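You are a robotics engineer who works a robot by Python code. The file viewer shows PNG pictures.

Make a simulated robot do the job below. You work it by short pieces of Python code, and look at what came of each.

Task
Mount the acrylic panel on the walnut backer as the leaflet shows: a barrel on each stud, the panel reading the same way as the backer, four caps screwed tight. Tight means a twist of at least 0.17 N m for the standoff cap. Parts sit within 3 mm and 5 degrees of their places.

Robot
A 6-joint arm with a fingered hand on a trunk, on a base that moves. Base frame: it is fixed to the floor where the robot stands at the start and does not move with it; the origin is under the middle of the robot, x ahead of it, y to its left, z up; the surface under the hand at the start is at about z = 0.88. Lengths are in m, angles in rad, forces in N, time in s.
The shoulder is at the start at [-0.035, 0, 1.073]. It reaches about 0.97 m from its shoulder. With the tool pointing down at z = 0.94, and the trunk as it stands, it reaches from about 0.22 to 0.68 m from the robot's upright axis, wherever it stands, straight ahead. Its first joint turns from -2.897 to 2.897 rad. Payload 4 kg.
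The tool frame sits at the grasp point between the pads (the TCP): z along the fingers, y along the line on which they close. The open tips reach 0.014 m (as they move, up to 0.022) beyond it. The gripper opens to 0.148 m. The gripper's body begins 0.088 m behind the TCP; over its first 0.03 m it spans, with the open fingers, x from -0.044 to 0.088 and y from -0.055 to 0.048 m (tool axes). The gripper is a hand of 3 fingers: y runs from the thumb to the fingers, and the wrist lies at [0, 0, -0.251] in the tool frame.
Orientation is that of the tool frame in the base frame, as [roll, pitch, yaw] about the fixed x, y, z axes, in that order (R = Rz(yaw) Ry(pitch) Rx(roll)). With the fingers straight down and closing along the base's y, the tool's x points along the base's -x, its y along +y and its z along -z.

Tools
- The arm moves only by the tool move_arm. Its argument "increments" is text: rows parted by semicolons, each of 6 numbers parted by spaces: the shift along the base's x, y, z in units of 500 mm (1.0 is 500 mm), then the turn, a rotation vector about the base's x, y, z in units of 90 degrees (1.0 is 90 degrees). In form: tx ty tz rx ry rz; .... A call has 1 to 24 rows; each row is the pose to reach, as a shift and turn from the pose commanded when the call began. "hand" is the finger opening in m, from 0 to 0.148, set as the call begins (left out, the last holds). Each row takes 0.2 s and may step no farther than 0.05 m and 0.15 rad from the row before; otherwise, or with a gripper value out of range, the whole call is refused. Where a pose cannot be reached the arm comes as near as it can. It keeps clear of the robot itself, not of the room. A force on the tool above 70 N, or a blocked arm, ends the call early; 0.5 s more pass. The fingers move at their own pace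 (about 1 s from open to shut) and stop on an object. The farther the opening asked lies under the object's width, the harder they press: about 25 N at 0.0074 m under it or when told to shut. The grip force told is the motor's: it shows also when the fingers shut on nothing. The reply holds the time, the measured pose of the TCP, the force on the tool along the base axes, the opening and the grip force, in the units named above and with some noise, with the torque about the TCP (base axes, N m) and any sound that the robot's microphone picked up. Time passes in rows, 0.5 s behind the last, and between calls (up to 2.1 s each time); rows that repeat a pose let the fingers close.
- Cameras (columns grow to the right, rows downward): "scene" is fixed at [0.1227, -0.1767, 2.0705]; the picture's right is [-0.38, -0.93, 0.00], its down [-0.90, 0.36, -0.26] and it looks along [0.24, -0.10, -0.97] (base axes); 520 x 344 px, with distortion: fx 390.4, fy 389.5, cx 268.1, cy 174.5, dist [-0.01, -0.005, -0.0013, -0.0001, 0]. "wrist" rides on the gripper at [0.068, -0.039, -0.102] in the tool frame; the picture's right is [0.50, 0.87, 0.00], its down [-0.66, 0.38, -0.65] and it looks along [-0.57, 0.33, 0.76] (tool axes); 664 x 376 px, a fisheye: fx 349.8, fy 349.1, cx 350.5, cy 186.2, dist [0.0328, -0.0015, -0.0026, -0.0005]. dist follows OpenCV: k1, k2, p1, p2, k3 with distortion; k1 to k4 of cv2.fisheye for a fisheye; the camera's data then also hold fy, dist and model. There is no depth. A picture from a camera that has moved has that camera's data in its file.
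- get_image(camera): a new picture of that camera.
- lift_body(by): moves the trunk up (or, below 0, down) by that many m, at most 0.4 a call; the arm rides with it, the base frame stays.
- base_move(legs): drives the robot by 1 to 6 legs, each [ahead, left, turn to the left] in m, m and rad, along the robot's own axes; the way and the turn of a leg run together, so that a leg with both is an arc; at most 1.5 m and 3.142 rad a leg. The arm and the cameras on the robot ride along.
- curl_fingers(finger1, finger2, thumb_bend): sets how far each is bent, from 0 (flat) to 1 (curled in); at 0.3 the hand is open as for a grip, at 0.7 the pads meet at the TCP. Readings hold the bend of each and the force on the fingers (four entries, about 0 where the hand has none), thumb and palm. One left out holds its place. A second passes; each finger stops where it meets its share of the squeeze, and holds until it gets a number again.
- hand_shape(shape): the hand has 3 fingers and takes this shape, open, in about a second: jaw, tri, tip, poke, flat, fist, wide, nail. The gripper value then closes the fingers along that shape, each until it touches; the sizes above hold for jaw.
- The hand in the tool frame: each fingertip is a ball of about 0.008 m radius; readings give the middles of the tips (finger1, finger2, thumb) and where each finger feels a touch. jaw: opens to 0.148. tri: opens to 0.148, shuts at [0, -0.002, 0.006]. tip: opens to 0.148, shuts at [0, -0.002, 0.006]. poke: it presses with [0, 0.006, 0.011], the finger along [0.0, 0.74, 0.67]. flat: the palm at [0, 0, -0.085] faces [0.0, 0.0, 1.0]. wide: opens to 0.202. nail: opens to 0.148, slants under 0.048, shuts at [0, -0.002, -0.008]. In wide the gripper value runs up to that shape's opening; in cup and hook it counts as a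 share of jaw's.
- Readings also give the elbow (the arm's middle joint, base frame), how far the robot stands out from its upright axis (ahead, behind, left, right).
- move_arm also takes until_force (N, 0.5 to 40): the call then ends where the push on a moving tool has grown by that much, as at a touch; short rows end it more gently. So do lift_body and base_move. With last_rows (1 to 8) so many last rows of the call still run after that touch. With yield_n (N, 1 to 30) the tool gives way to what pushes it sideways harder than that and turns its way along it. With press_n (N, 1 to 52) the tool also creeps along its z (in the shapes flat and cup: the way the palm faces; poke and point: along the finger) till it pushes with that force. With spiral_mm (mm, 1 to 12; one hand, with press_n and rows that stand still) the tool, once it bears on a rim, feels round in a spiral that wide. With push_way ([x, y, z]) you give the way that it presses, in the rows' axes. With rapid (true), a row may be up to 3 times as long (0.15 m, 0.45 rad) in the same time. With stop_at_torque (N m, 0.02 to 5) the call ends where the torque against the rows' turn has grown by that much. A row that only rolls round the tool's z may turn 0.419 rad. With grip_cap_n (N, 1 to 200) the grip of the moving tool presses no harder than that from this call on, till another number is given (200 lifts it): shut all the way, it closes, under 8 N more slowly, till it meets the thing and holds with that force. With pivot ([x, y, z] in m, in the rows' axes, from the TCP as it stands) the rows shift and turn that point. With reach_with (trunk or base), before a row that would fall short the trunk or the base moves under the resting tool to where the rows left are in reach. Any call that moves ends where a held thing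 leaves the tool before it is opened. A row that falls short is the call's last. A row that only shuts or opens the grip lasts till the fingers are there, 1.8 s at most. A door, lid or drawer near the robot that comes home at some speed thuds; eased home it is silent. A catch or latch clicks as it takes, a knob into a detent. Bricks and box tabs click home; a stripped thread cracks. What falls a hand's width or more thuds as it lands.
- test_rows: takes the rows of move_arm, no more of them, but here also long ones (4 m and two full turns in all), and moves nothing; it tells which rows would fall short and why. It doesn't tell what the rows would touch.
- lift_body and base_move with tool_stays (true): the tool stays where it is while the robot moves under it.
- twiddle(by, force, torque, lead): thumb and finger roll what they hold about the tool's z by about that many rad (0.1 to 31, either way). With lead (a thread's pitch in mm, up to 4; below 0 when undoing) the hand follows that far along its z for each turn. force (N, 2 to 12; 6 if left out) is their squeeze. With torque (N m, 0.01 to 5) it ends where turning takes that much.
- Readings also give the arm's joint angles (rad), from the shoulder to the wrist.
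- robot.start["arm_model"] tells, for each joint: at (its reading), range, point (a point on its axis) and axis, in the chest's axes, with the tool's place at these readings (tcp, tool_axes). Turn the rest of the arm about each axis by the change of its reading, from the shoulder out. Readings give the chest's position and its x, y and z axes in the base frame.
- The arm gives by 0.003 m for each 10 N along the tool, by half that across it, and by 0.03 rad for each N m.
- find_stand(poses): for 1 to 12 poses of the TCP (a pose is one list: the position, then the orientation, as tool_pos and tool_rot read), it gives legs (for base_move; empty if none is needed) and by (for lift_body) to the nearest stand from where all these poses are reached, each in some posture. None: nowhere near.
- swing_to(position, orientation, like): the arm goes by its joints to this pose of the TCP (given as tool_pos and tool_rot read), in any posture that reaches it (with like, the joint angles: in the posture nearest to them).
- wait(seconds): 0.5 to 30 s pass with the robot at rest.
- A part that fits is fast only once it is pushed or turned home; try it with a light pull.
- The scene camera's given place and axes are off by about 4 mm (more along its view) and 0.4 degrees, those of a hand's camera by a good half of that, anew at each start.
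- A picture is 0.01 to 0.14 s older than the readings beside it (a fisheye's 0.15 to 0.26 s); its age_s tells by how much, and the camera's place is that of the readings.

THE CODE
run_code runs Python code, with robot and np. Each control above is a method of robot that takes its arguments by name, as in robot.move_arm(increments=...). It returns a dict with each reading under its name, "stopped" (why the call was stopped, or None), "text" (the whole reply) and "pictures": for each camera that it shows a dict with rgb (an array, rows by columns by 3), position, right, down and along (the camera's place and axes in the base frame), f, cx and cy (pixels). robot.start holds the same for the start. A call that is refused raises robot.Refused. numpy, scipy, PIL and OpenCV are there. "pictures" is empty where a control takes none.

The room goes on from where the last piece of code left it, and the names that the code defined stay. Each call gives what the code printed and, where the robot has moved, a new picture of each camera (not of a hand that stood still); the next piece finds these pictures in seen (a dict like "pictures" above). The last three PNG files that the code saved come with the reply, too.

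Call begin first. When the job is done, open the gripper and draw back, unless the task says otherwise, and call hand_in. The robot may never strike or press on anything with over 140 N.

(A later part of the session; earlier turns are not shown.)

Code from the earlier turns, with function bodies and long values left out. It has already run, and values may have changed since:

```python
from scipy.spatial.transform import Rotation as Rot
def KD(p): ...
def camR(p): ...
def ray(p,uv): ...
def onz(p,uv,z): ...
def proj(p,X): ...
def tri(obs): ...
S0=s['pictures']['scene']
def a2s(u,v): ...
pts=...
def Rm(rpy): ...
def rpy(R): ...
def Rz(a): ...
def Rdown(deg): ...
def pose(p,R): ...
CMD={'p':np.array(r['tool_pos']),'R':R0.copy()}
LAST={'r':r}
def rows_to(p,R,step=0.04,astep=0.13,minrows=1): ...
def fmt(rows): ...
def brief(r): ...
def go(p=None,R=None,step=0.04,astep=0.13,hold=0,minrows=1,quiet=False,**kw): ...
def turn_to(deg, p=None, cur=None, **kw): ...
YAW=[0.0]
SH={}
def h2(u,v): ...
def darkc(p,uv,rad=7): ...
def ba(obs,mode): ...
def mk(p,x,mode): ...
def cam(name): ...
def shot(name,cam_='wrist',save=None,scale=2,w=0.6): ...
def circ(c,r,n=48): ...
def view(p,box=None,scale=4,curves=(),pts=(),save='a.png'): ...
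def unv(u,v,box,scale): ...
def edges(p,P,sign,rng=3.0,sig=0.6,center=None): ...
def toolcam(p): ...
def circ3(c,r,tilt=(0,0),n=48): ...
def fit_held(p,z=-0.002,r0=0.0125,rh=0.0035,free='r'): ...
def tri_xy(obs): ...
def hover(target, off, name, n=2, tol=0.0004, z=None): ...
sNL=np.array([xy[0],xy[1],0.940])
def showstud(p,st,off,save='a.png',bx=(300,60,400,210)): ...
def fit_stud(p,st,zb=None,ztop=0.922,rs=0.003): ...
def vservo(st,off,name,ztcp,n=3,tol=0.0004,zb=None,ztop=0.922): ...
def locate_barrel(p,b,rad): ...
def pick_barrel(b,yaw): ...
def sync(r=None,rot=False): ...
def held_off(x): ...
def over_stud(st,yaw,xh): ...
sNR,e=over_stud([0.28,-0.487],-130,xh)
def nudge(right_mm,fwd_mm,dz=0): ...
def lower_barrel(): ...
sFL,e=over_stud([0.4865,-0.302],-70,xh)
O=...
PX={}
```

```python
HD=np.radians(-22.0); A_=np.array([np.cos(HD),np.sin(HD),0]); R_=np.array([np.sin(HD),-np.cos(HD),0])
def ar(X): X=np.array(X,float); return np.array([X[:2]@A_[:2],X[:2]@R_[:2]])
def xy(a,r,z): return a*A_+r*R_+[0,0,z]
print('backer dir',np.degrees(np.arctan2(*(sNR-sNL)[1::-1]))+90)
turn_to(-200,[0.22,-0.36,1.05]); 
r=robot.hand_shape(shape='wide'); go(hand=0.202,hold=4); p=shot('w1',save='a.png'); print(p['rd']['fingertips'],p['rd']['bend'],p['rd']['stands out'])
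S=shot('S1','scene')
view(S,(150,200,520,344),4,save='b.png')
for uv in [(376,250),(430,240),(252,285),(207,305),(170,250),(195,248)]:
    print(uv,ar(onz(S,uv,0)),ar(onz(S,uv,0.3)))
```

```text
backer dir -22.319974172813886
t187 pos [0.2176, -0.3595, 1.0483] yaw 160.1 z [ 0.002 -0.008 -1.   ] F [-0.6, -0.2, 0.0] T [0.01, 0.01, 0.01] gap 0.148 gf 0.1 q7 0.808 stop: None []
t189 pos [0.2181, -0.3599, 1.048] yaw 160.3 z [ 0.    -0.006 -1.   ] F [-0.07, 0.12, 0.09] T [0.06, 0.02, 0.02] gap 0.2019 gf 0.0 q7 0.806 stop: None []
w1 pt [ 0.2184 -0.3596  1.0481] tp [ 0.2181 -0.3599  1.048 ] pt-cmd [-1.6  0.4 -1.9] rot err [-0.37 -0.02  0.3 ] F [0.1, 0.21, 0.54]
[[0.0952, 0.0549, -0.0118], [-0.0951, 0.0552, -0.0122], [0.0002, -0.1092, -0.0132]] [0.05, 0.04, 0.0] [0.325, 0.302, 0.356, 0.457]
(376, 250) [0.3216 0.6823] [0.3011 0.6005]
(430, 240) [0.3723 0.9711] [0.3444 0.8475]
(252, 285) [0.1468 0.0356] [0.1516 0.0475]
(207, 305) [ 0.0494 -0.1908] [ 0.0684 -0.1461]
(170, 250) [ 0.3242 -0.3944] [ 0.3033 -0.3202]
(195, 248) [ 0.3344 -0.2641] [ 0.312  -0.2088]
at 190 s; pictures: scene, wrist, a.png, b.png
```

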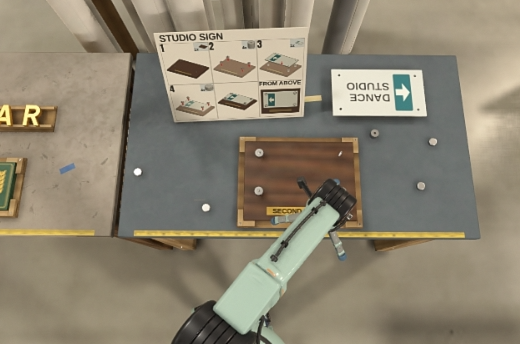

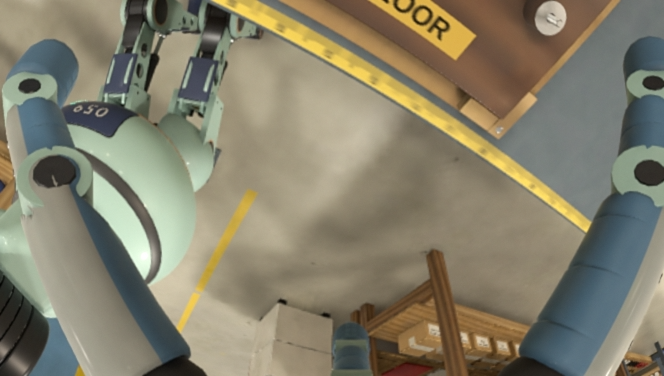

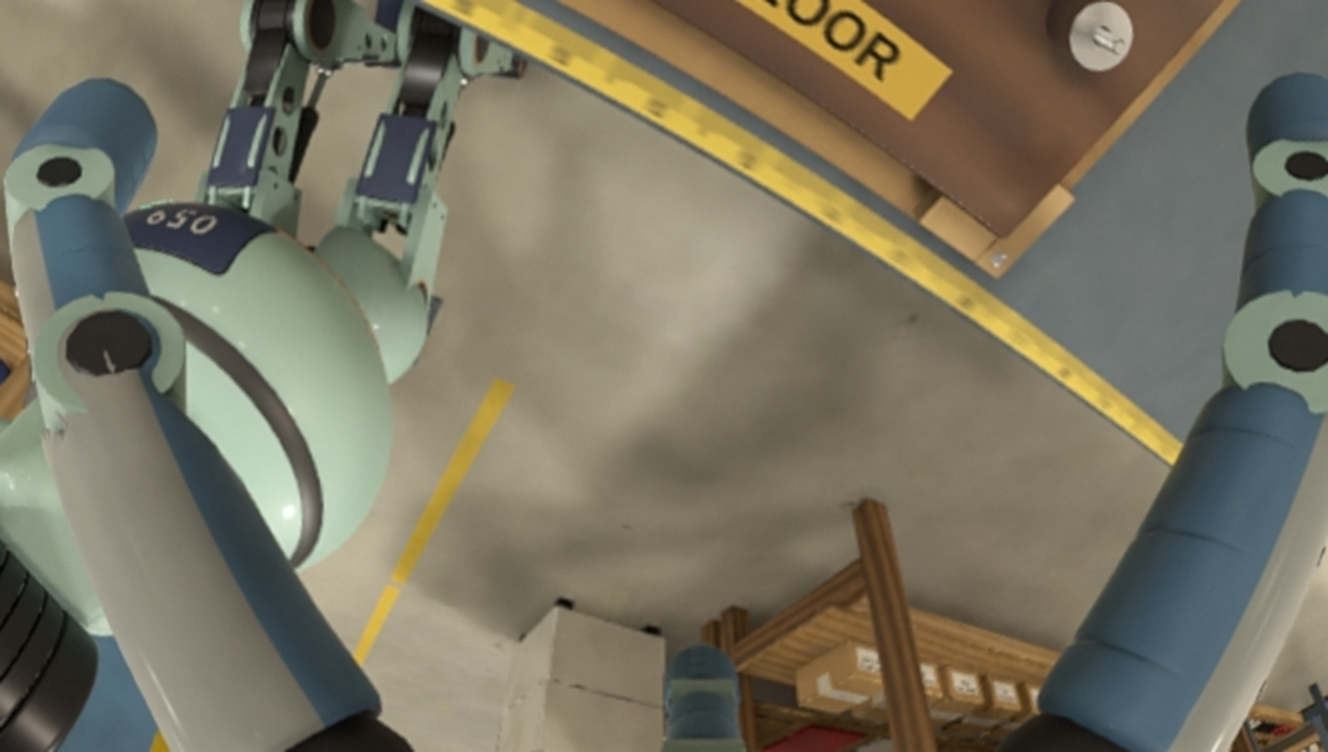

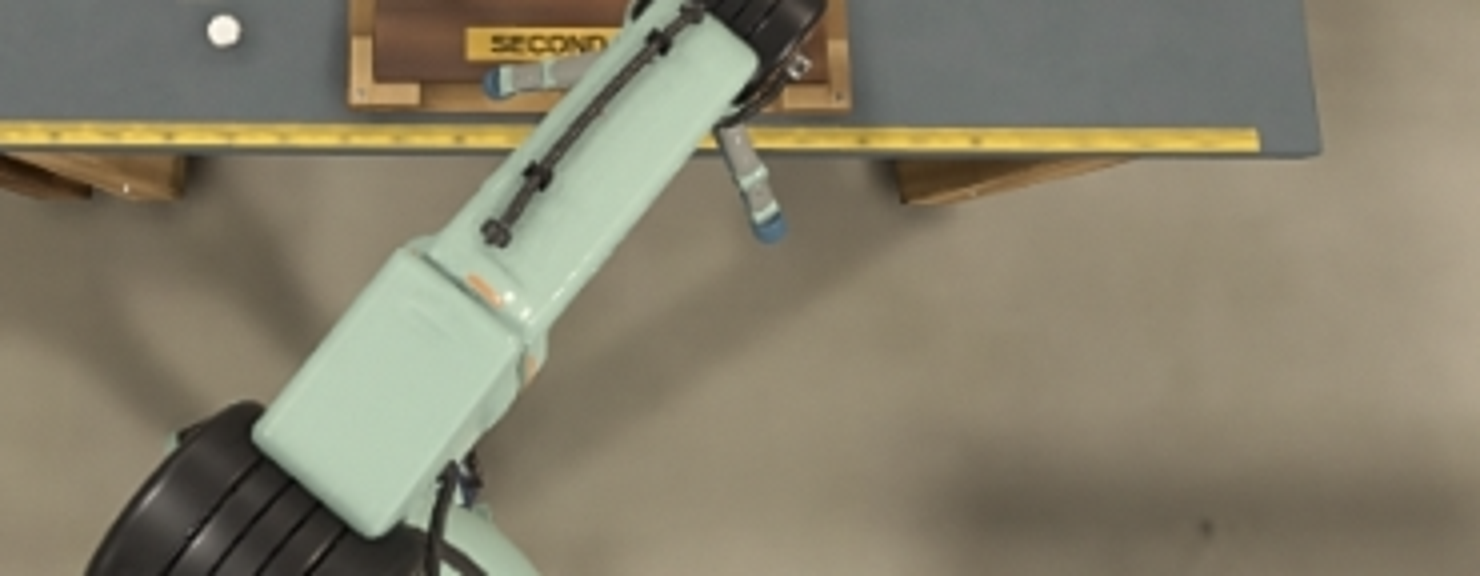

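```python
def onplane(q,uv,n,d):
    o=np.array(q['position']); v=ray(q,uv); return o+v*(d-o@n)/(v@n)
q=toolcam(SH['w1']); n1=np.array([0.5,-0.866,0])
for d in(0.007,0.010):
    print('thumb wide',onplane(q,(30,86),np.array([1,0,0]),d),onplane(q,(55,172),np.array([1,0,0]),d))
    print('thumb open',onplane(q,(130,84),np.array([1,0,0]),d),onplane(q,(112,162),np.array([1,0,0]),d))
    for uv in[(654,83),(650,172)]:
        P_=onplane(q,uv,n1,d); print('f1 wide radial',P_@[0.866,0.5,0],P_[2])
r=robot.hand_shape(shape='tri')
turn_to(-100,[0.42,-0.05,1.06])
x0,y0,h0=LAST['r']['robot x, y, heading']; print(x0,y0,h0)
r=robot.base_move(legs=[[0,0,float(HD-h0-0.005)]]); print(r['text'])
```

```text
thumb wide [ 0.007  -0.1047 -0.0335] [ 0.007  -0.0784 -0.0554]
thumb open [ 0.007  -0.0807 -0.0141] [ 0.007  -0.0683 -0.0456]
f1 wide radial 0.10211030052710937 -0.029356437665720964
f1 wide radial 0.07995601379486009 -0.05592007775483272
thumb wide [ 0.01   -0.1017 -0.0367] [ 0.01   -0.0767 -0.0576]
thumb open [ 0.01   -0.0788 -0.0182] [ 0.01   -0.067  -0.0482]
f1 wide radial 0.0992513011043267 -0.03279273755593162
f1 wide radial 0.07813871247220472 -0.058107351045915155
t194 pos [0.4197, -0.0484, 1.0574] yaw -100.0 z [-0.     0.001 -1.   ] F [0.4, 0.0, 0.4] T [-0.02, 0.0, -0.01] gap 0.1475 gf 0.0 q7 0.045 stop: None []
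-0.0055 -0.004 -0.003
t: 195.7
tool_pos: [0.3718, -0.1998, 1.0593]
tool_rot: [-3.138, -0.002, 1.02]
wrist_force: [-0.5, 0.1, 0.0]
wrist_torque: [-0.03, 0.02, 0.0]
finger_gap: 0.1475
gripper_force: 0.1
shape: tri
bend: [0.3, 0.29, 0.29]
finger forces: [0.0, 0.0, 0.1, 0.0, 0.0, 0.0]
fingertips: [[0.0711, 0.0409, 0.0046], [-0.072, 0.0418, 0.0059], [-0.0002, -0.0815, 0.0059]]
joint angles: [0.122, 0.082, 0.0, 1.772, 0.026, 1.122, 0.044]
elbow: [0.0845, -0.0434, 1.4248]
trunk travel left (down, up): [-0.225, 0.092]
robot x, y, heading: [-0.0007, 0.0012, -0.38]
stands out: [0.484, 0.302, 0.356, 0.26]
chest position: [-0.0593, 0.0237, 1.0766]
chest axes: [[0.916, -0.3639, -0.1687], [0.3691, 0.9294, -0.0002], [0.1568, -0.0621, 0.9857]]
at 196 s; pictures: scene, wrist
```

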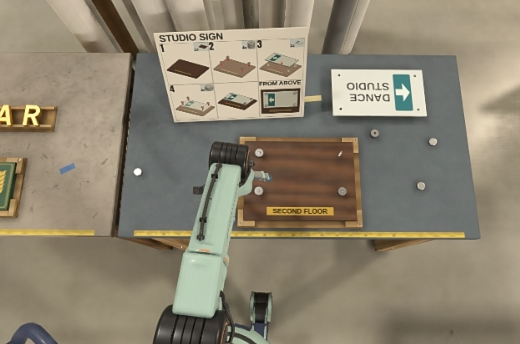

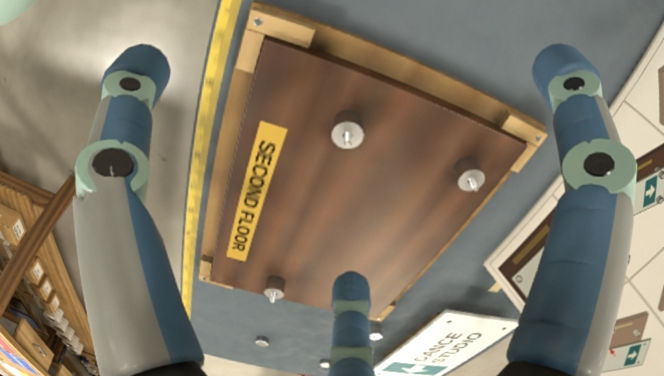

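```python
r=robot.base_move(legs=[[0,-0.36,0]]); print(r['stopped'],r['robot x, y, heading'],ar(r['robot x, y, heading']),r['tool_pos'])
r=robot.base_move(legs=[[0.09,0,0]]); print(r['stopped'],r['robot x, y, heading'],ar(r['robot x, y, heading']),r['tool_pos'])
r=robot.wait(seconds=1); LAST['r']=r
def yaw_of(r,near):
    R=Rm(r['tool_rot']); y=np.degrees(np.arctan2(-R[1,0],-R[0,0])); return y+360*round((near-y)/360)
sync(r,True); YAW[0]=yaw_of(r,-122); print(YAW,r['text'])
def test(p,R):
    dp=np.array(p)-CMD['p']; rv=Rot.from_matrix(R@CMD['R'].T).as_rotvec()
    return robot.test_rows(increments=fmt([(dp*k/4,rv*k/4) for k in(1,2,3,4)]))['text']
for z in (0.9,0.96,1.0): print(z,test(xy(0.765,0.42,z),Rdown(37.7)))
```

```text
None [-0.1317, -0.3208, -0.371] [-0.0019  0.3468] [0.2446, -0.5217, 1.0598]
None [-0.0455, -0.3565, -0.374] [0.0914 0.3476] [0.3277, -0.5541, 1.0591]
[np.float64(-121.50100911714296)] t: 201.8
tool_pos: [0.3289, -0.5544, 1.0593]
tool_rot: [-3.14, 0.0, 1.021]
wrist_force: [-0.1, 0.2, 0.0]
mean force: [-0.14, -0.05, 0.05]
wrist_torque: [-0.03, -0.02, 0.02]
finger_gap: 0.1475
gripper_force: 0.1
shape: tri
bend: [0.3, 0.29, 0.29]
finger forces: [0.1, 0.1, 0.1, 0.0, 0.0, 0.1]
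fingertips: [[0.0711, 0.0409, 0.0046], [-0.072, 0.0418, 0.0059], [-0.0002, -0.0815, 0.0059]]
joint angles: [0.12, 0.082, 0.0, 1.772, 0.023, 1.122, 0.045]
elbow: [0.0421, -0.4006, 1.4268]
trunk travel left (down, up): [-0.225, 0.092]
robot x, y, heading: [-0.0452, -0.3566, -0.374]
stands out: [0.484, 0.302, 0.356, 0.26]
chest position: [-0.1034, -0.3328, 1.0782]
chest axes: [[0.9174, -0.3606, -0.1686], [0.3658, 0.9307, 0.0], [0.1569, -0.0617, 0.9857]]
0.9 every row is in reach
fingertips at the last pose, as now bent (base frame): [[0.47, -0.687, 0.895], [0.583, -0.599, 0.894], [0.602, -0.741, 0.894]]
0.96 every row is in reach
fingertips at the last pose, as now bent (base frame): [[0.47, -0.687, 0.955], [0.583, -0.599, 0.954], [0.602, -0.741, 0.954]]
1.0 would fall short: row 4 (row 4: the arm is stretched; short by 0.01 m and 0.105 rad; the last pose is in reach with the trunk moved by 0.05 m; with reach_with the robot looks for a place from which the rows are in reach)
fingertips at the last pose, as now bent (base frame): [[0.47, -0.687, 0.995], [0.583, -0.599, 0.994], [0.602, -0.741, 0.994]]
at 202 s; pictures: scene, wrist
```

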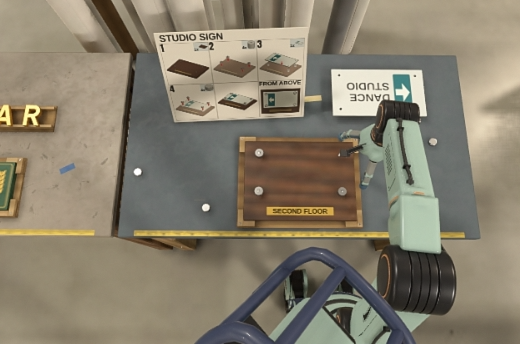

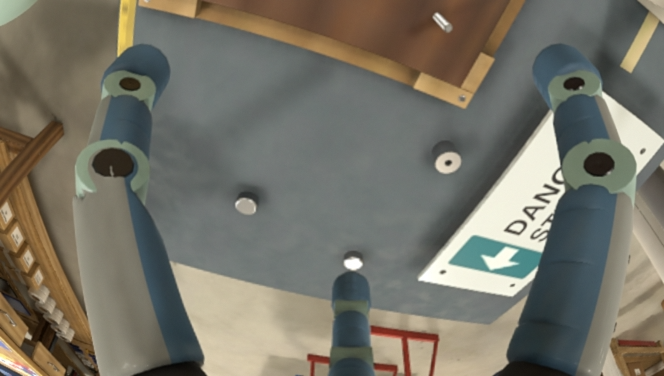

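```python
p=shot('n1'); b=onz(p,darkc(p,(447,162),4.5),0.9); print(b, onz(p,(246,205),0.891),onz(p,(353,264),0.891))
print('FR stud tip',onz(p,(449,28),0.941))
xh=pick_barrel(b,-90)
dd=onz(p,(449,28),0.941)
sFR,e=over_stud(dd,-110,xh)
```

```text
n1 pt [ 0.3289 -0.5542  1.0589] tp [ 0.3289 -0.5544  1.0593] pt-cmd [-0.   0.2 -0.4] rot err [0.04 0.01 0.03] F [-0.12, -0.16, 0.06]
[ 0.4191 -0.6696  0.9   ] [ 0.2094 -0.7303  0.891 ] [ 0.3254 -0.8378  0.891 ]
FR stud tip [ 0.3924 -0.5302  0.941 ]
t204 pos [0.4196, -0.6705, 0.9909] yaw -89.8 z [-0.008  0.005 -1.   ] F [-0.4, 0.3, -0.3] T [-0.03, -0.01, -0.02] gap 0.0713 gf 0.1 q7 -0.614 stop: None []
g3 pt [ 0.4192 -0.6724  0.9554] tp [ 0.4197 -0.6721  0.9559] pt-cmd [ 0.1 -2.9  0.4] rot err [ 0.01 -0.14 -0.01] F [0.26, -0.04, 0.04]
  barrel [ 0.4181 -0.6697  0.9   ] ring 155 centre 55
g4 pt [ 0.4199 -0.6725  0.9255] tp [ 0.4206 -0.6727  0.9264] pt-cmd [ 1.8 -2.8  0.5] rot err [-0.   -0.09  0.06] F [0.58, 0.15, 0.41]
  barrel [ 0.4185 -0.6703  0.9   ] ring 149 centre 45
t208 pos [0.4169, -0.6677, 0.8971] yaw -90.0 z [ 0.002  0.001 -1.   ] F [-0.7, 0.0, -0.8] T [0.01, -0.02, 0.0] gap 0.0497 gf 0.1 q7 -0.614 stop: None []
g5 pt [ 0.4169 -0.6675  0.8971] tp [ 0.4169 -0.6679  0.8975] pt-cmd [ 0.2  0.  -0.5] rot err [-0.   -0.16  0.05] F [0.36, -0.05, -0.25]
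  barrel [ 0.419  -0.6706  0.9   ] ring 180 centre 50
t212 pos [0.417, -0.6679, 0.8972] yaw -90.0 z [ 0.004 -0.001 -1.   ] F [0.08, 0.04, 0.0] T [0.02, 0.0, 0.02] gap 0.0186 gf 10.9 q7 -0.614 stop: None []
[9.3, 10.2, 0.1, 0.1, 10.1, 0.0]
t213 pos [0.4184, -0.6692, 0.9894] yaw -90.0 z [ 0.004 -0.001 -1.   ] F [0.0, 0.7, -0.9] T [-0.02, -0.03, 0.0] gap 0.0187 gf 15.2 q7 -0.613 stop: None []
g7 pt [ 0.4181 -0.6687  0.9896] tp [ 0.4183 -0.669   0.9891] pt-cmd [ 1.4 -1.3 -0.4] rot err [-0.01 -0.15  0.03] F [0.12, 0.16, -0.52]
held top [-0.2699  0.5635 -2.9473] tilt [-0.6726  1.7474] r [12.9158  3.6216] rms 0.21 bottom [ 0.3399  0.7982 17.042 ]
t215 pos [0.3934, -0.5317, 0.9867] yaw -109.6 z [ 0.004 -0.    -1.   ] F [-0.1, -0.3, -1.7] T [0.0, -0.01, 0.04] gap 0.0185 gf 14.8 q7 -0.042 stop: None []
s1 pt [ 0.393  -0.5314  0.986 ] tp [ 0.3937 -0.5319  0.9864] pt-cmd [ 0.6 -1.2  1. ] rot err [ 0.05 -0.11 -0.1 ] F [-0.3, -0.22, -0.65]
  stud [ 0.3915 -0.5306] score 140 bloom 0.29 rms 0.22
held top [-0.2458  0.7457 -2.9473] tilt [-0.5783  0.7791] r [12.793   3.6713] rms 0.24 bottom [ 0.0261  0.9476 17.0498]
h1 pt [ 0.3907 -0.5306  0.9675] tp [ 0.3913 -0.5309  0.9675] pt-cmd [ 0.7 -1.5  0.5] rot err [ 0.06 -0.13 -0.08] F [0.11, -0.02, -0.63]
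  stud [ 0.3917 -0.5322] score 104 bloom 0.42 rms 0.49
  e [ 0.1 -1.3]
h1 pt [ 0.391  -0.5307  0.9684] tp [ 0.3921 -0.5313  0.9694] pt-cmd [ 0.9 -0.3  1.4] rot err [ 0.07 -0.1  -0.  ] F [0.11, 0.19, -0.5]
  stud [ 0.3912 -0.5322] score 134 bloom 0.21 rms 0.59
  e [-0.7 -1.2]
h1 pt [ 0.3906 -0.5331  0.9674] tp [ 0.3905 -0.5336  0.968 ] pt-cmd [ 1.3 -1.6  0.4] rot err [ 0.08 -0.11 -0.11] F [-0.18, 0.03, -0.66]
  stud [ 0.3916 -0.5327] score 108 bloom 0.48 rms 0.39
  e [0.1 0.7]
h1 pt [ 0.3902 -0.5311  0.9678] tp [ 0.3905 -0.531   0.9677] pt-cmd [ 0.8 -0.3  0.8] rot err [ 0.05 -0.1  -0.08] F [0.08, 0.04, -0.62]
  stud [ 0.3914 -0.5318] score 125 bloom -0.74 rms 0.80
  e [ 0.2 -0.4]
at 220 s; pictures: scene, wrist, a.png
```

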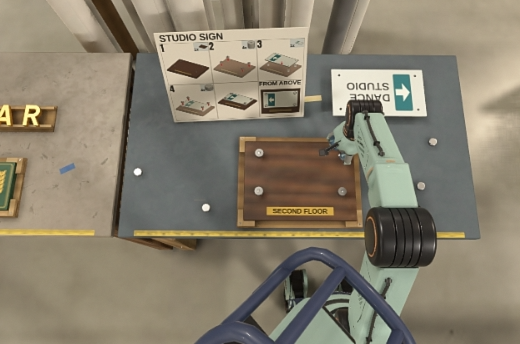

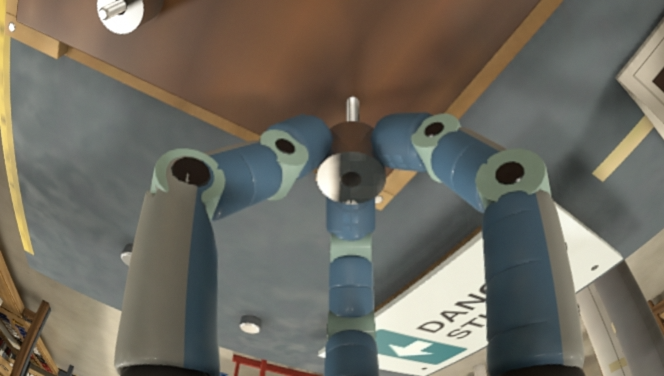

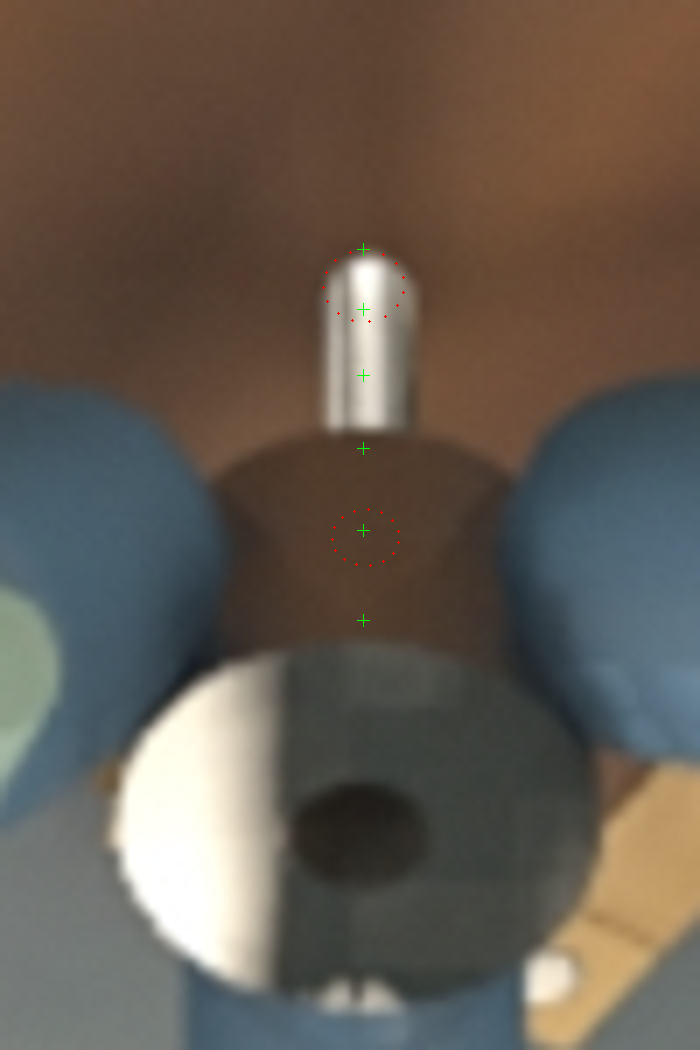

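```python
nudge(0.5,0.2)
print(lower_barrel())
```

```text
t224 pos [0.3909, -0.533, 0.9456] yaw -110.0 z [ 0.002  0.    -1.   ] F [-0.1, -0.5, -0.3] T [0.01, 0.02, 0.0] gap 0.0187 gf 14.8 q7 -0.038 stop: None []
t227 pos [0.3901, -0.5313, 0.9223] yaw -110.0 z [ 0.001 -0.001 -1.   ] F [0.1, -0.7, 1.1] T [-0.03, -0.02, -0.02] gap 0.0188 gf 14.5 q7 -0.037 stop: stopped in row 14: the force on the tool changed by as much as was asked; the commanded pose now lies on the row's line, as far along as the tool got []
i2 pt [ 0.3899 -0.5311  0.922 ] tp [ 0.3902 -0.5313  0.9223] pt-cmd [-0.2  0.2 -0.3] rot err [ 0.04 -0.15 -0.04] F [0.2, -1.04, 1.02]
t230 pos [0.3901, -0.5311, 0.922] yaw -110.0 z [ 0.002  0.    -1.   ] F [0.06, -0.27, 0.41] T [0.02, -0.02, 0.01] gap 0.0465 gf 0.1 q7 -0.038 stop: None []
t231 pos [0.3907, -0.5341, 0.9928] yaw -110.0 z [ 0.004 -0.    -1.   ] F [-0.2, 0.8, 0.0] T [-0.01, -0.02, -0.01] gap 0.0465 gf 0.1 q7 -0.042 stop: None []
i3 pt [ 0.3893 -0.5337  0.9922] tp [ 0.3907 -0.5341  0.9924] pt-cmd [-0.8 -2.4  1.9] rot err [ 0.02 -0.14 -0.12] F [0.17, 0.15, -0.12]
True
at 232 s; pictures: scene, wrist, b.png, a.png
```

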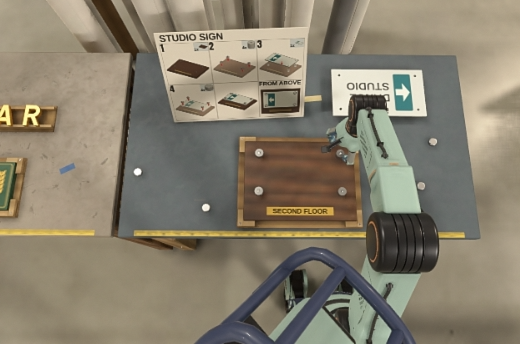

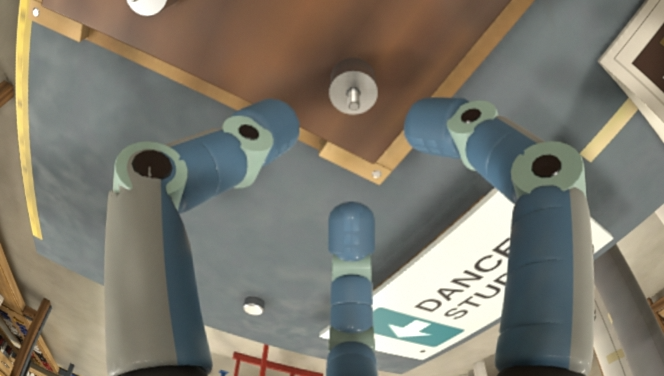

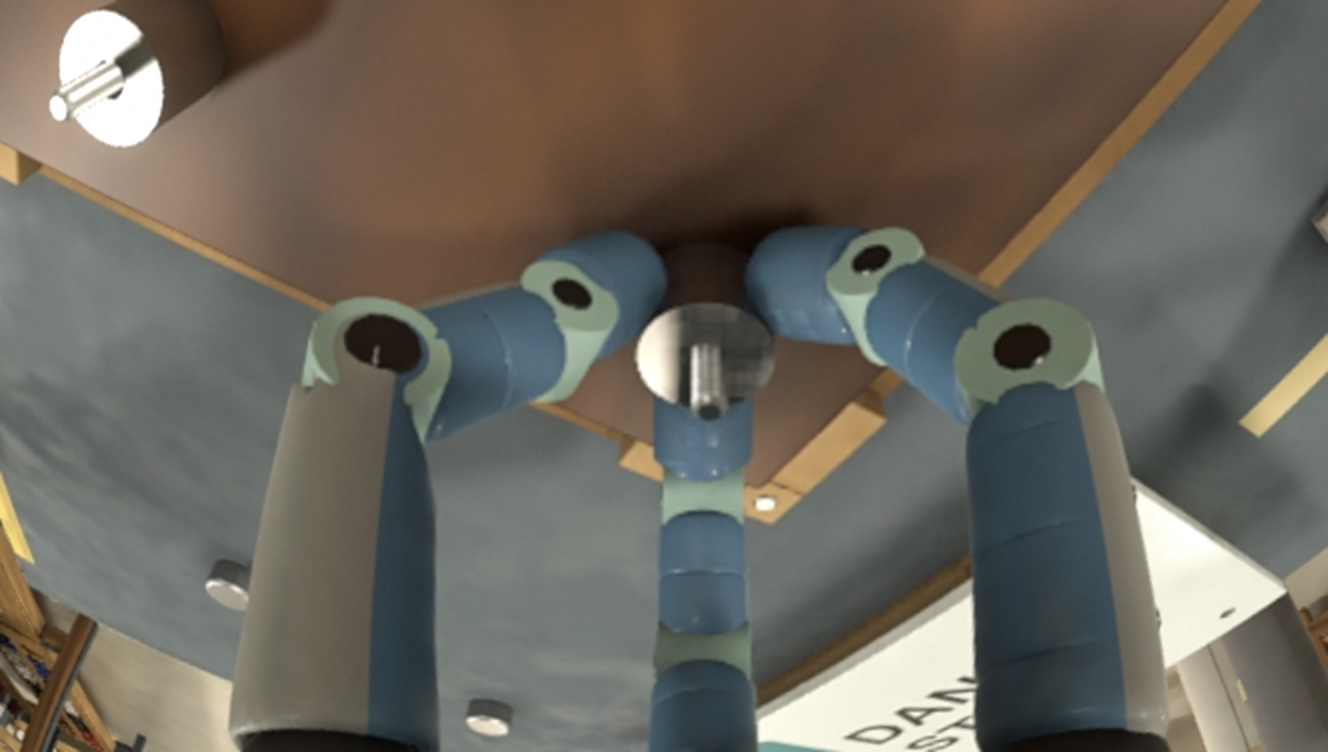

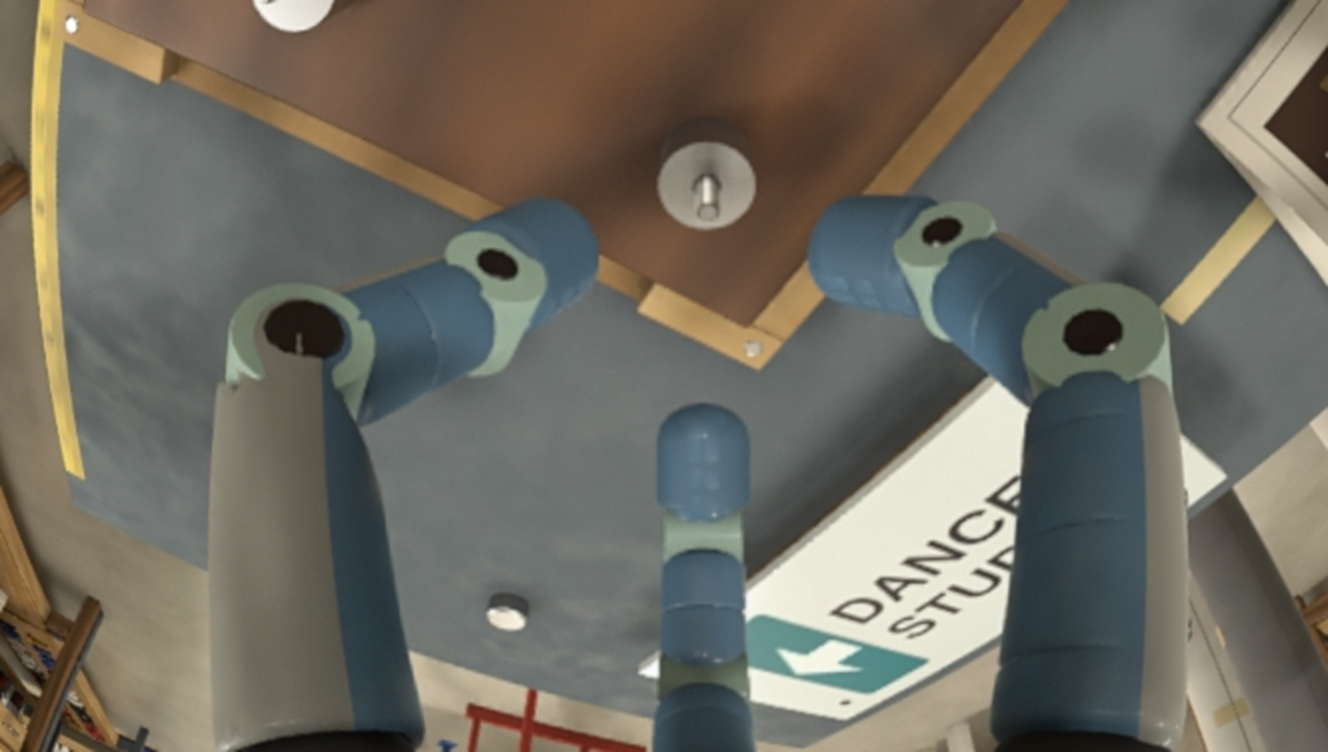

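```python
ctr=(sNL+sNR+sFL+sFR)/4; print(ctr,ar(ctr))
ca,cr=ar(ctr)
turn_to(-142.3,xy(ca,cr-0.13,1.03),hand=0.148,hold=3); shot('r1',save='a.png')
go(xy(ca,cr-0.05,0.99)); shot('r2')
go(xy(ca,cr+0.0535,0.99)); shot('r3',save='b.png')
go(xy(ca,cr+0.0535,0.965)); shot('r4',save='c.png')
go(xy(ca,cr+0.0535,1.0));
```

```text
[ 0.3839 -0.3932  0.9407] [0.5032 0.2208]
t234 pos [0.4348, -0.2726, 1.0282] yaw -142.5 z [ 0.003  0.001 -1.   ] F [0.12, 0.08, 0.47] T [-0.02, -0.01, -0.02] gap 0.1482 gf 0.0 q7 1.131 stop: None []
r1 pt [ 0.4343 -0.2724  1.0276] tp [ 0.4348 -0.2728  1.0282] pt-cmd [ 1.8  0.3 -2.4] rot err [ 0.18 -0.21 -0.02] F [-0.42, -0.14, 0.06]
t235 pos [0.3999, -0.3486, 0.9895] yaw -142.4 z [ 0.002  0.005 -1.   ] F [-0.4, -0.3, 0.0] T [0.0, 0.01, 0.01] gap 0.1482 gf 0.0 q7 0.963 stop: None []
r2 pt [ 0.4008 -0.3473  0.9891] tp [ 0.4001 -0.3483  0.9898] pt-cmd [-1.8 -0.5 -0.9] rot err [ 0.16 -0.24 -0.08] F [0.09, 0.08, 0.33]
t237 pos [0.3637, -0.4441, 0.9896] yaw -142.3 z [ 0.005  0.006 -1.   ] F [0.3, -1.3, 0.3] T [0.0, -0.01, -0.04] gap 0.1482 gf 0.1 q7 0.707 stop: None []
r3 pt [ 0.3632 -0.4437  0.9898] tp [ 0.3632 -0.4439  0.9895] pt-cmd [-0.7 -0.9 -0.2] rot err [ 0.16 -0.22  0.02] F [0.28, -0.16, 0.25]
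t238 pos [0.3627, -0.442, 0.9659] yaw -142.3 z [ 0.004  0.002 -1.   ] F [0.9, 0.2, 0.5] T [0.0, 0.02, 0.0] gap 0.1482 gf 0.1 q7 0.719 stop: None []
r4 pt [ 0.3627 -0.4422  0.9654] tp [ 0.3629 -0.442   0.9655] pt-cmd [-1.1  0.6  0.4] rot err [ 0.16 -0.27 -0.  ] F [-0.24, -0.34, 0.12]
t239 pos [0.3627, -0.4407, 1.0] yaw -142.3 z [ 0.005  0.002 -1.   ] F [-1.0, 0.2, 1.5] T [0.0, -0.01, 0.04] gap 0.1482 gf 0.0 q7 0.723 stop: None []
at 239 s; pictures: scene, wrist, a.png, b.png, c.png
```

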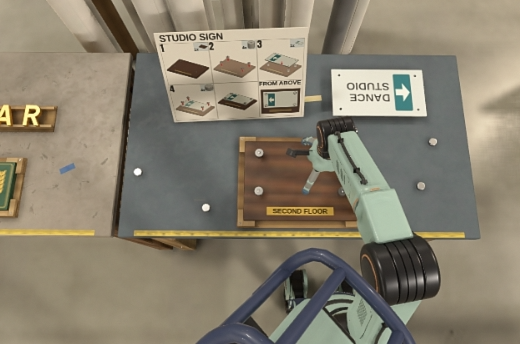

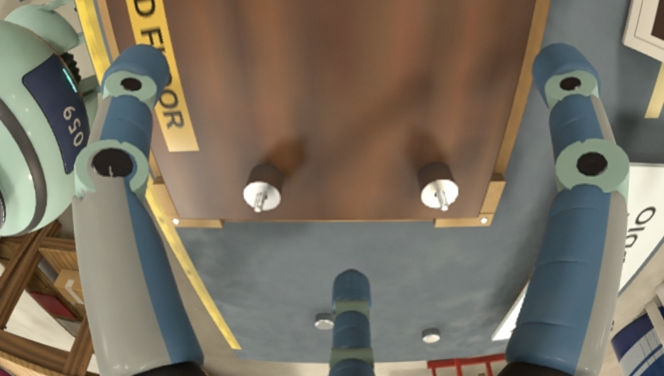

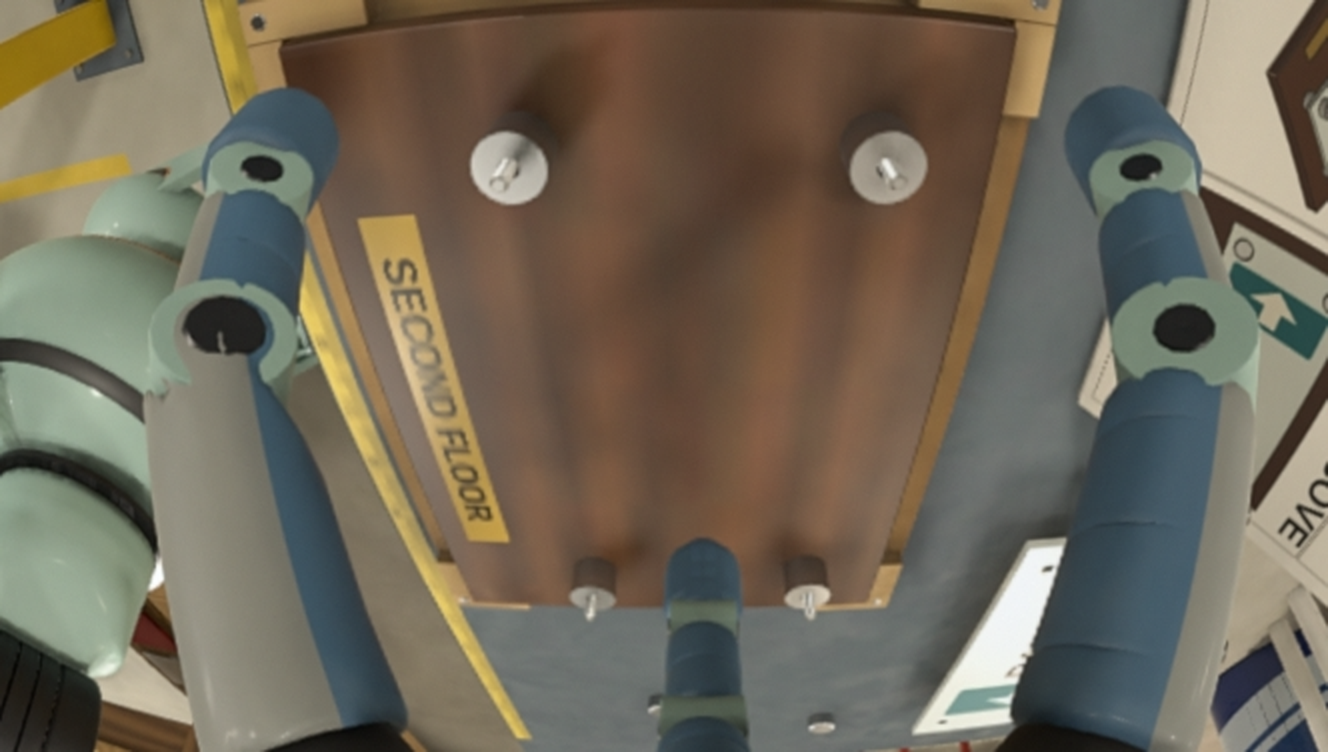

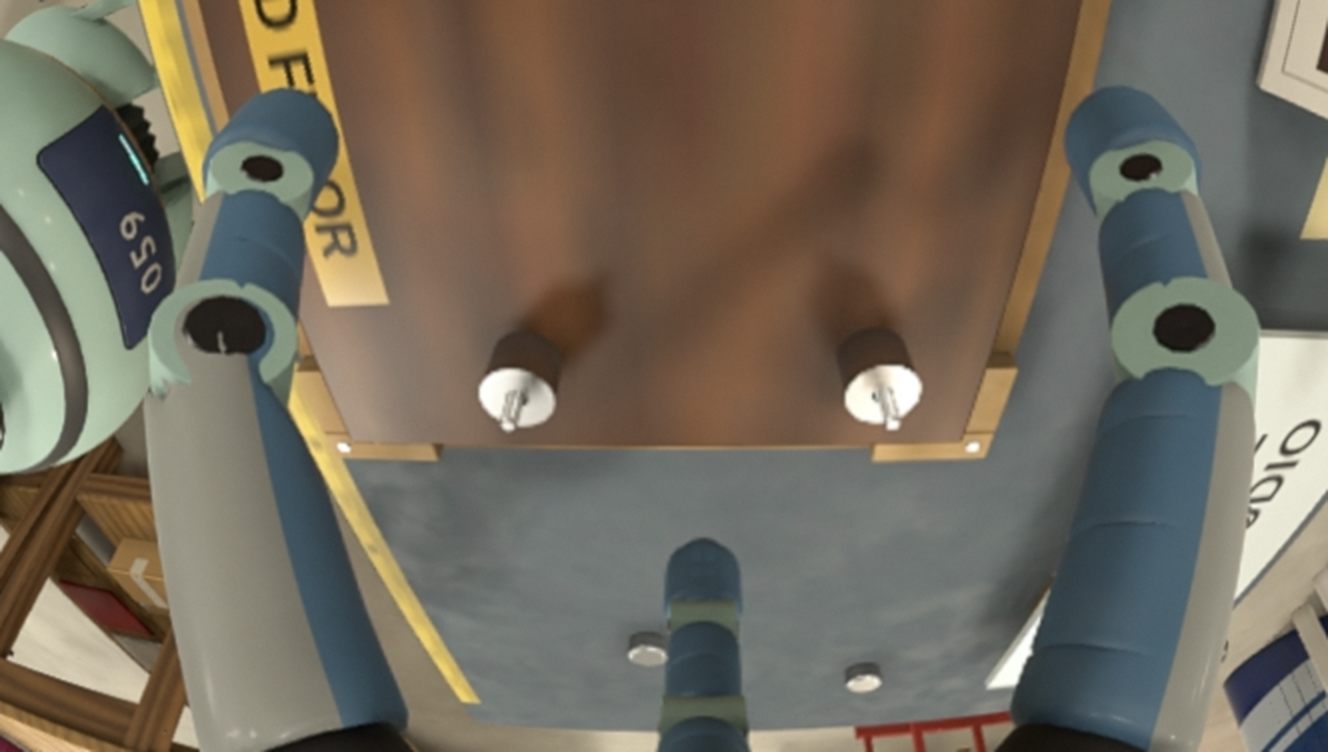

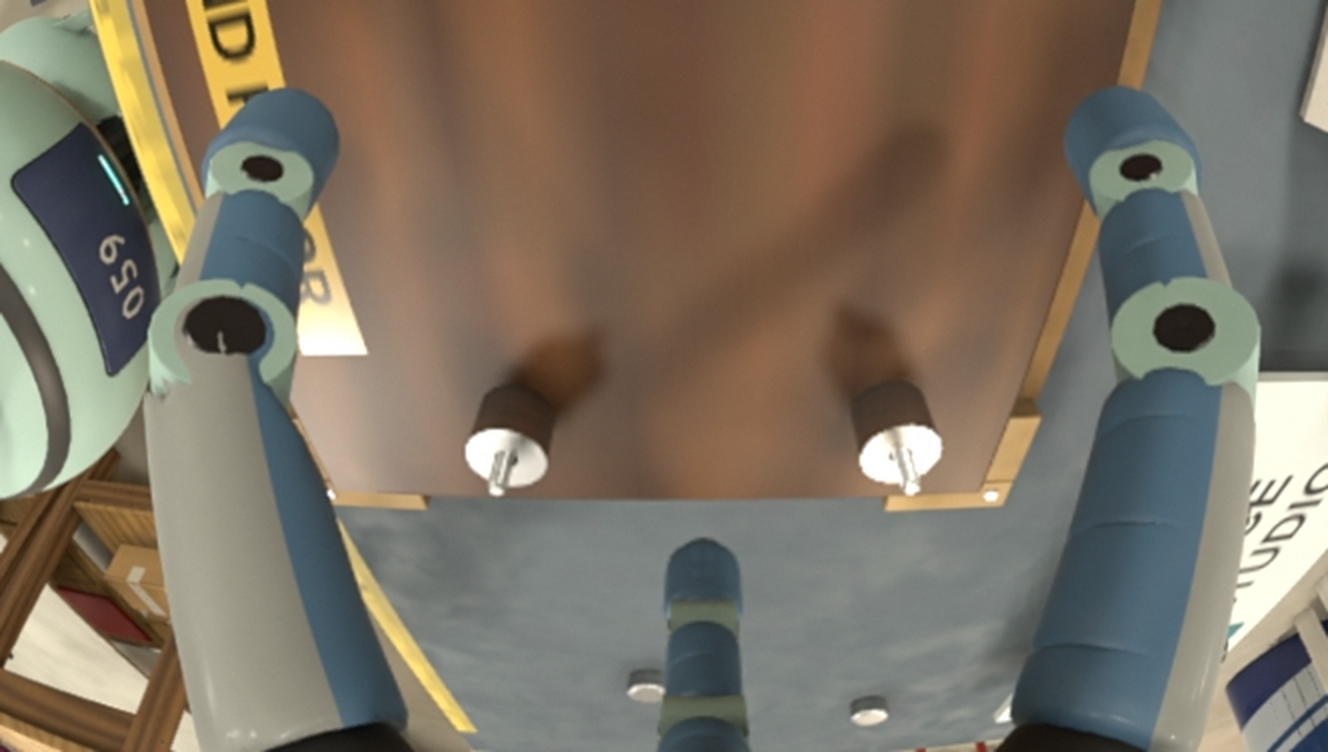

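```python
turn_to(-50,xy(0.58,0.42,1.02)); 
turn_to(37.7,xy(0.68,0.54,1.02)); shot('q1',save='a.png')
for a_,z in [(0.77,0.97),(0.78,0.96),(0.79,0.9),(0.8,0.9)]: print(a_,z,test(xy(a_,0.42,z),Rdown(37.7))[:150])
go(xy(0.75,0.42,0.975)); shot('q2',save='b.png'); print(LAST['r']['joint angles'])
```

```text
t242 pos [0.3789, -0.6083, 1.0204] yaw -49.8 z [-0.002  0.006 -1.   ] F [0.6, -0.2, 0.9] T [0.0, 0.02, 0.0] gap 0.1482 gf 0.1 q7 -1.26 stop: None []
t245 pos [0.4273, -0.7539, 1.0197] yaw 38.0 z [-0.  0. -1.] F [0.1, 0.1, 0.3] T [0.01, 0.01, 0.01] gap 0.1482 gf 0.1 q7 -2.946 stop: None []
q1 pt [ 0.4272 -0.7543  1.0195] tp [ 0.4272 -0.7539  1.0194] pt-cmd [-1.   1.1 -0.5] rot err [ 0.09 -0.12  0.07] F [-0.02, -0.08, -0.19]
0.77 0.97 would fall short: row 4 (row 4: the arm is stretched; short by 0.013 m and 0.0 rad; the last pose is in reach with the trunk moved by 0.05 m; with rea
0.78 0.96 would fall short: row 4 (row 4: the arm is stretched; short by 0.033 m and 0.0 rad; the last pose is in reach with the trunk moved by 0.05 m; with rea
0.79 0.9 would fall short: row 4 (row 4: the arm is stretched; short by 0.035 m and 0.0 rad; the last pose is in reach with the trunk moved by 0.05 m; with rea
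0.8 0.9 would fall short: row 4 (row 4: the arm is stretched; short by 0.053 m and 0.0 rad; no clear posture reaches the last pose from here; it does with the
t247 pos [0.5362, -0.6693, 0.9778] yaw 37.8 z [-0.     0.002 -1.   ] F [0.6, -0.6, -0.4] T [0.03, -0.04, 0.01] gap 0.1482 gf 0.2 q7 -2.724 stop: None []
q2 pt [ 0.5369 -0.6689  0.9771] tp [ 0.5364 -0.6689  0.9776] pt-cmd [-1.1  1.5  2.1] rot err [ 0.07 -0.09  0.08] F [0.08, -0.42, 0.11]
[0.12, 0.897, 0.0, 0.592, 0.023, 1.482, -2.726]
at 248 s; pictures: scene, wrist, a.png, b.png
```

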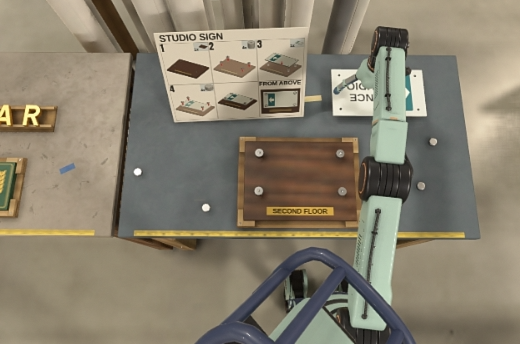

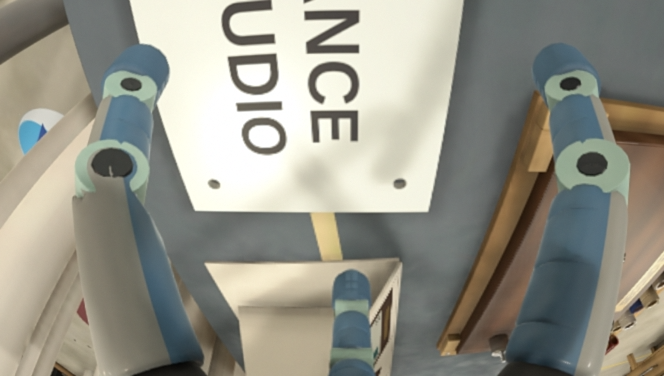

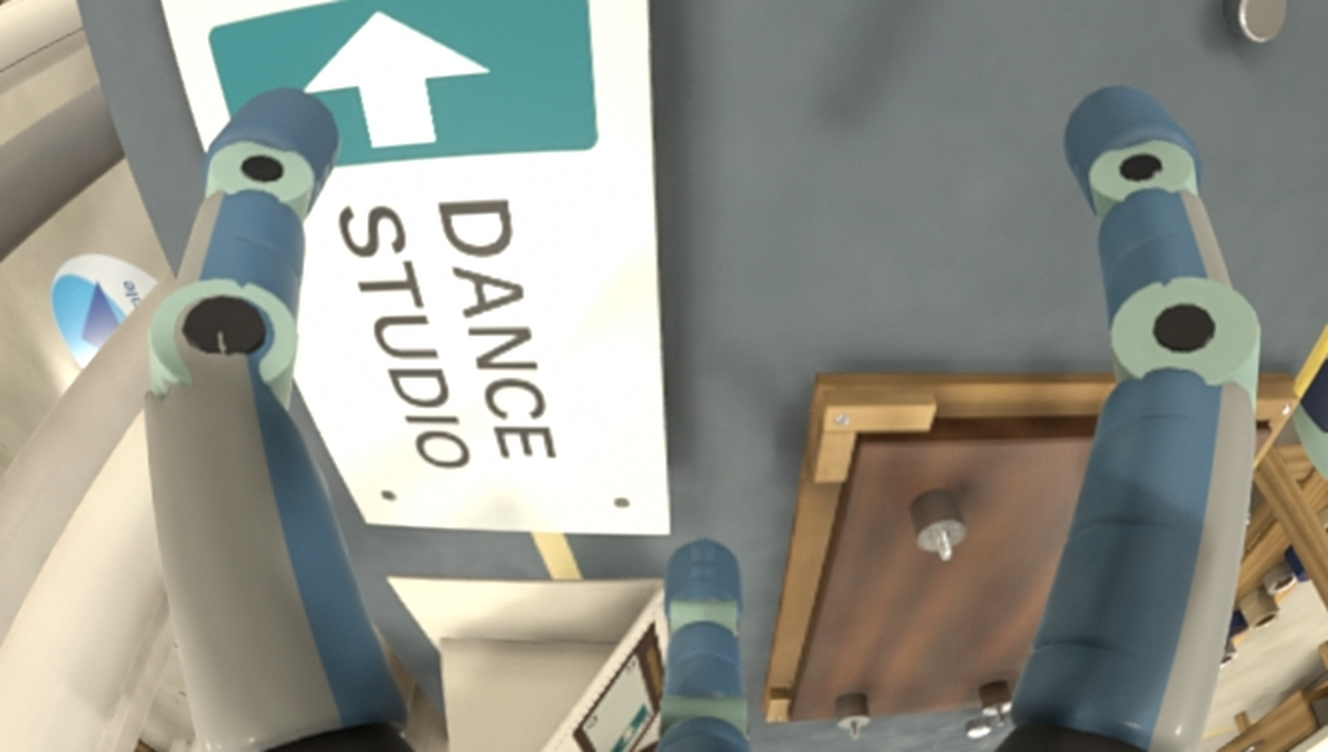

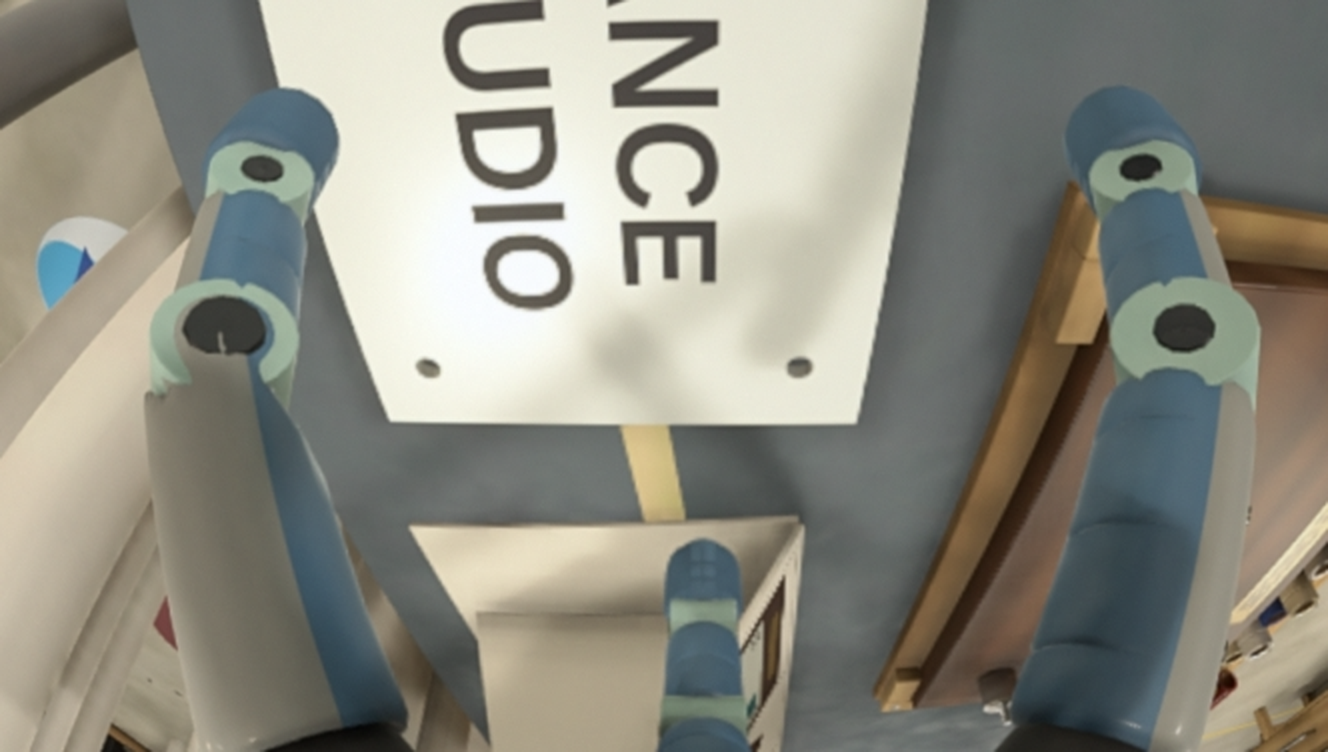

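```python
print('059 label',tri([(cam('c1'),h2(476,451)),(cam('w1'),h2(182,219)),(cam('c5'),h2(1296,157))]))
print('led',tri([(cam('c1'),h2(430,421)),(cam('c2'),h2(180,237)),(cam('c5'),h2(1249,203))]))
Xl=tri([(cam('r3'),h2(139,160)),(cam('r4'),h2(114,179))])[0]; print(Xl,ar(Xl))
for n,a1,a2 in [('h1',(389,495),(428,368)),('h4',(622,502),(799,367)),('p1',(366,523),(389,421)),('p4',(669,534),(858,423))]:
    ob=[(cam('q1'),h2(*a1)),(cam('q2'),h2(*a2))]
    if n[0]=='h': ob=[(p_,darkc(p_,uv,rd)) for (p_,uv),rd in zip(ob,(5,8))]
    Xn,res=tri(ob); print(n,Xn,ar(Xn),res); PX[n]=Xn
print(np.linalg.norm(PX['h1']-PX['h4']),np.linalg.norm(PX['p1']-PX['p4']))
view(cam('q2'),(370,160,440,220),12,[circ(PX['h4'],0.004,24)]);
```

```text
059 label (array([ 0.0569, -0.0208,  0.776 ]), [array([0.9, 0.5]), array([0. , 0.1]), array([-0.9,  0.9])])
led (array([0.0187, 0.0406, 0.7163]), [array([-0.3,  0.5]), array([ 1.1, -0.8]), array([0.7, 0.2])])
[ 0.0547 -0.3455  0.7778] [0.1801 0.2998]
h1 [ 0.6399 -0.6485  0.916 ] [0.8362 0.3616] [array([-0.1, -0. ]), array([0.2, 0.1])]
h4 [ 0.5305 -0.6021  0.9136] [0.7174 0.3595] [array([-0.3, -0.4]), array([0.5, 0.7])]
p1 [ 0.6678 -0.6351  0.9177] [0.8571 0.3387] [array([-0.1, -0. ]), array([0.2, 0. ])]
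p4 [ 0.5188 -0.5719  0.9152] [0.6952 0.3359] [array([-0.2, -0.3]), array([0.3, 0.4])]
0.11886131678849002 0.16188632309083167
at 248 s; pictures: a.png
```

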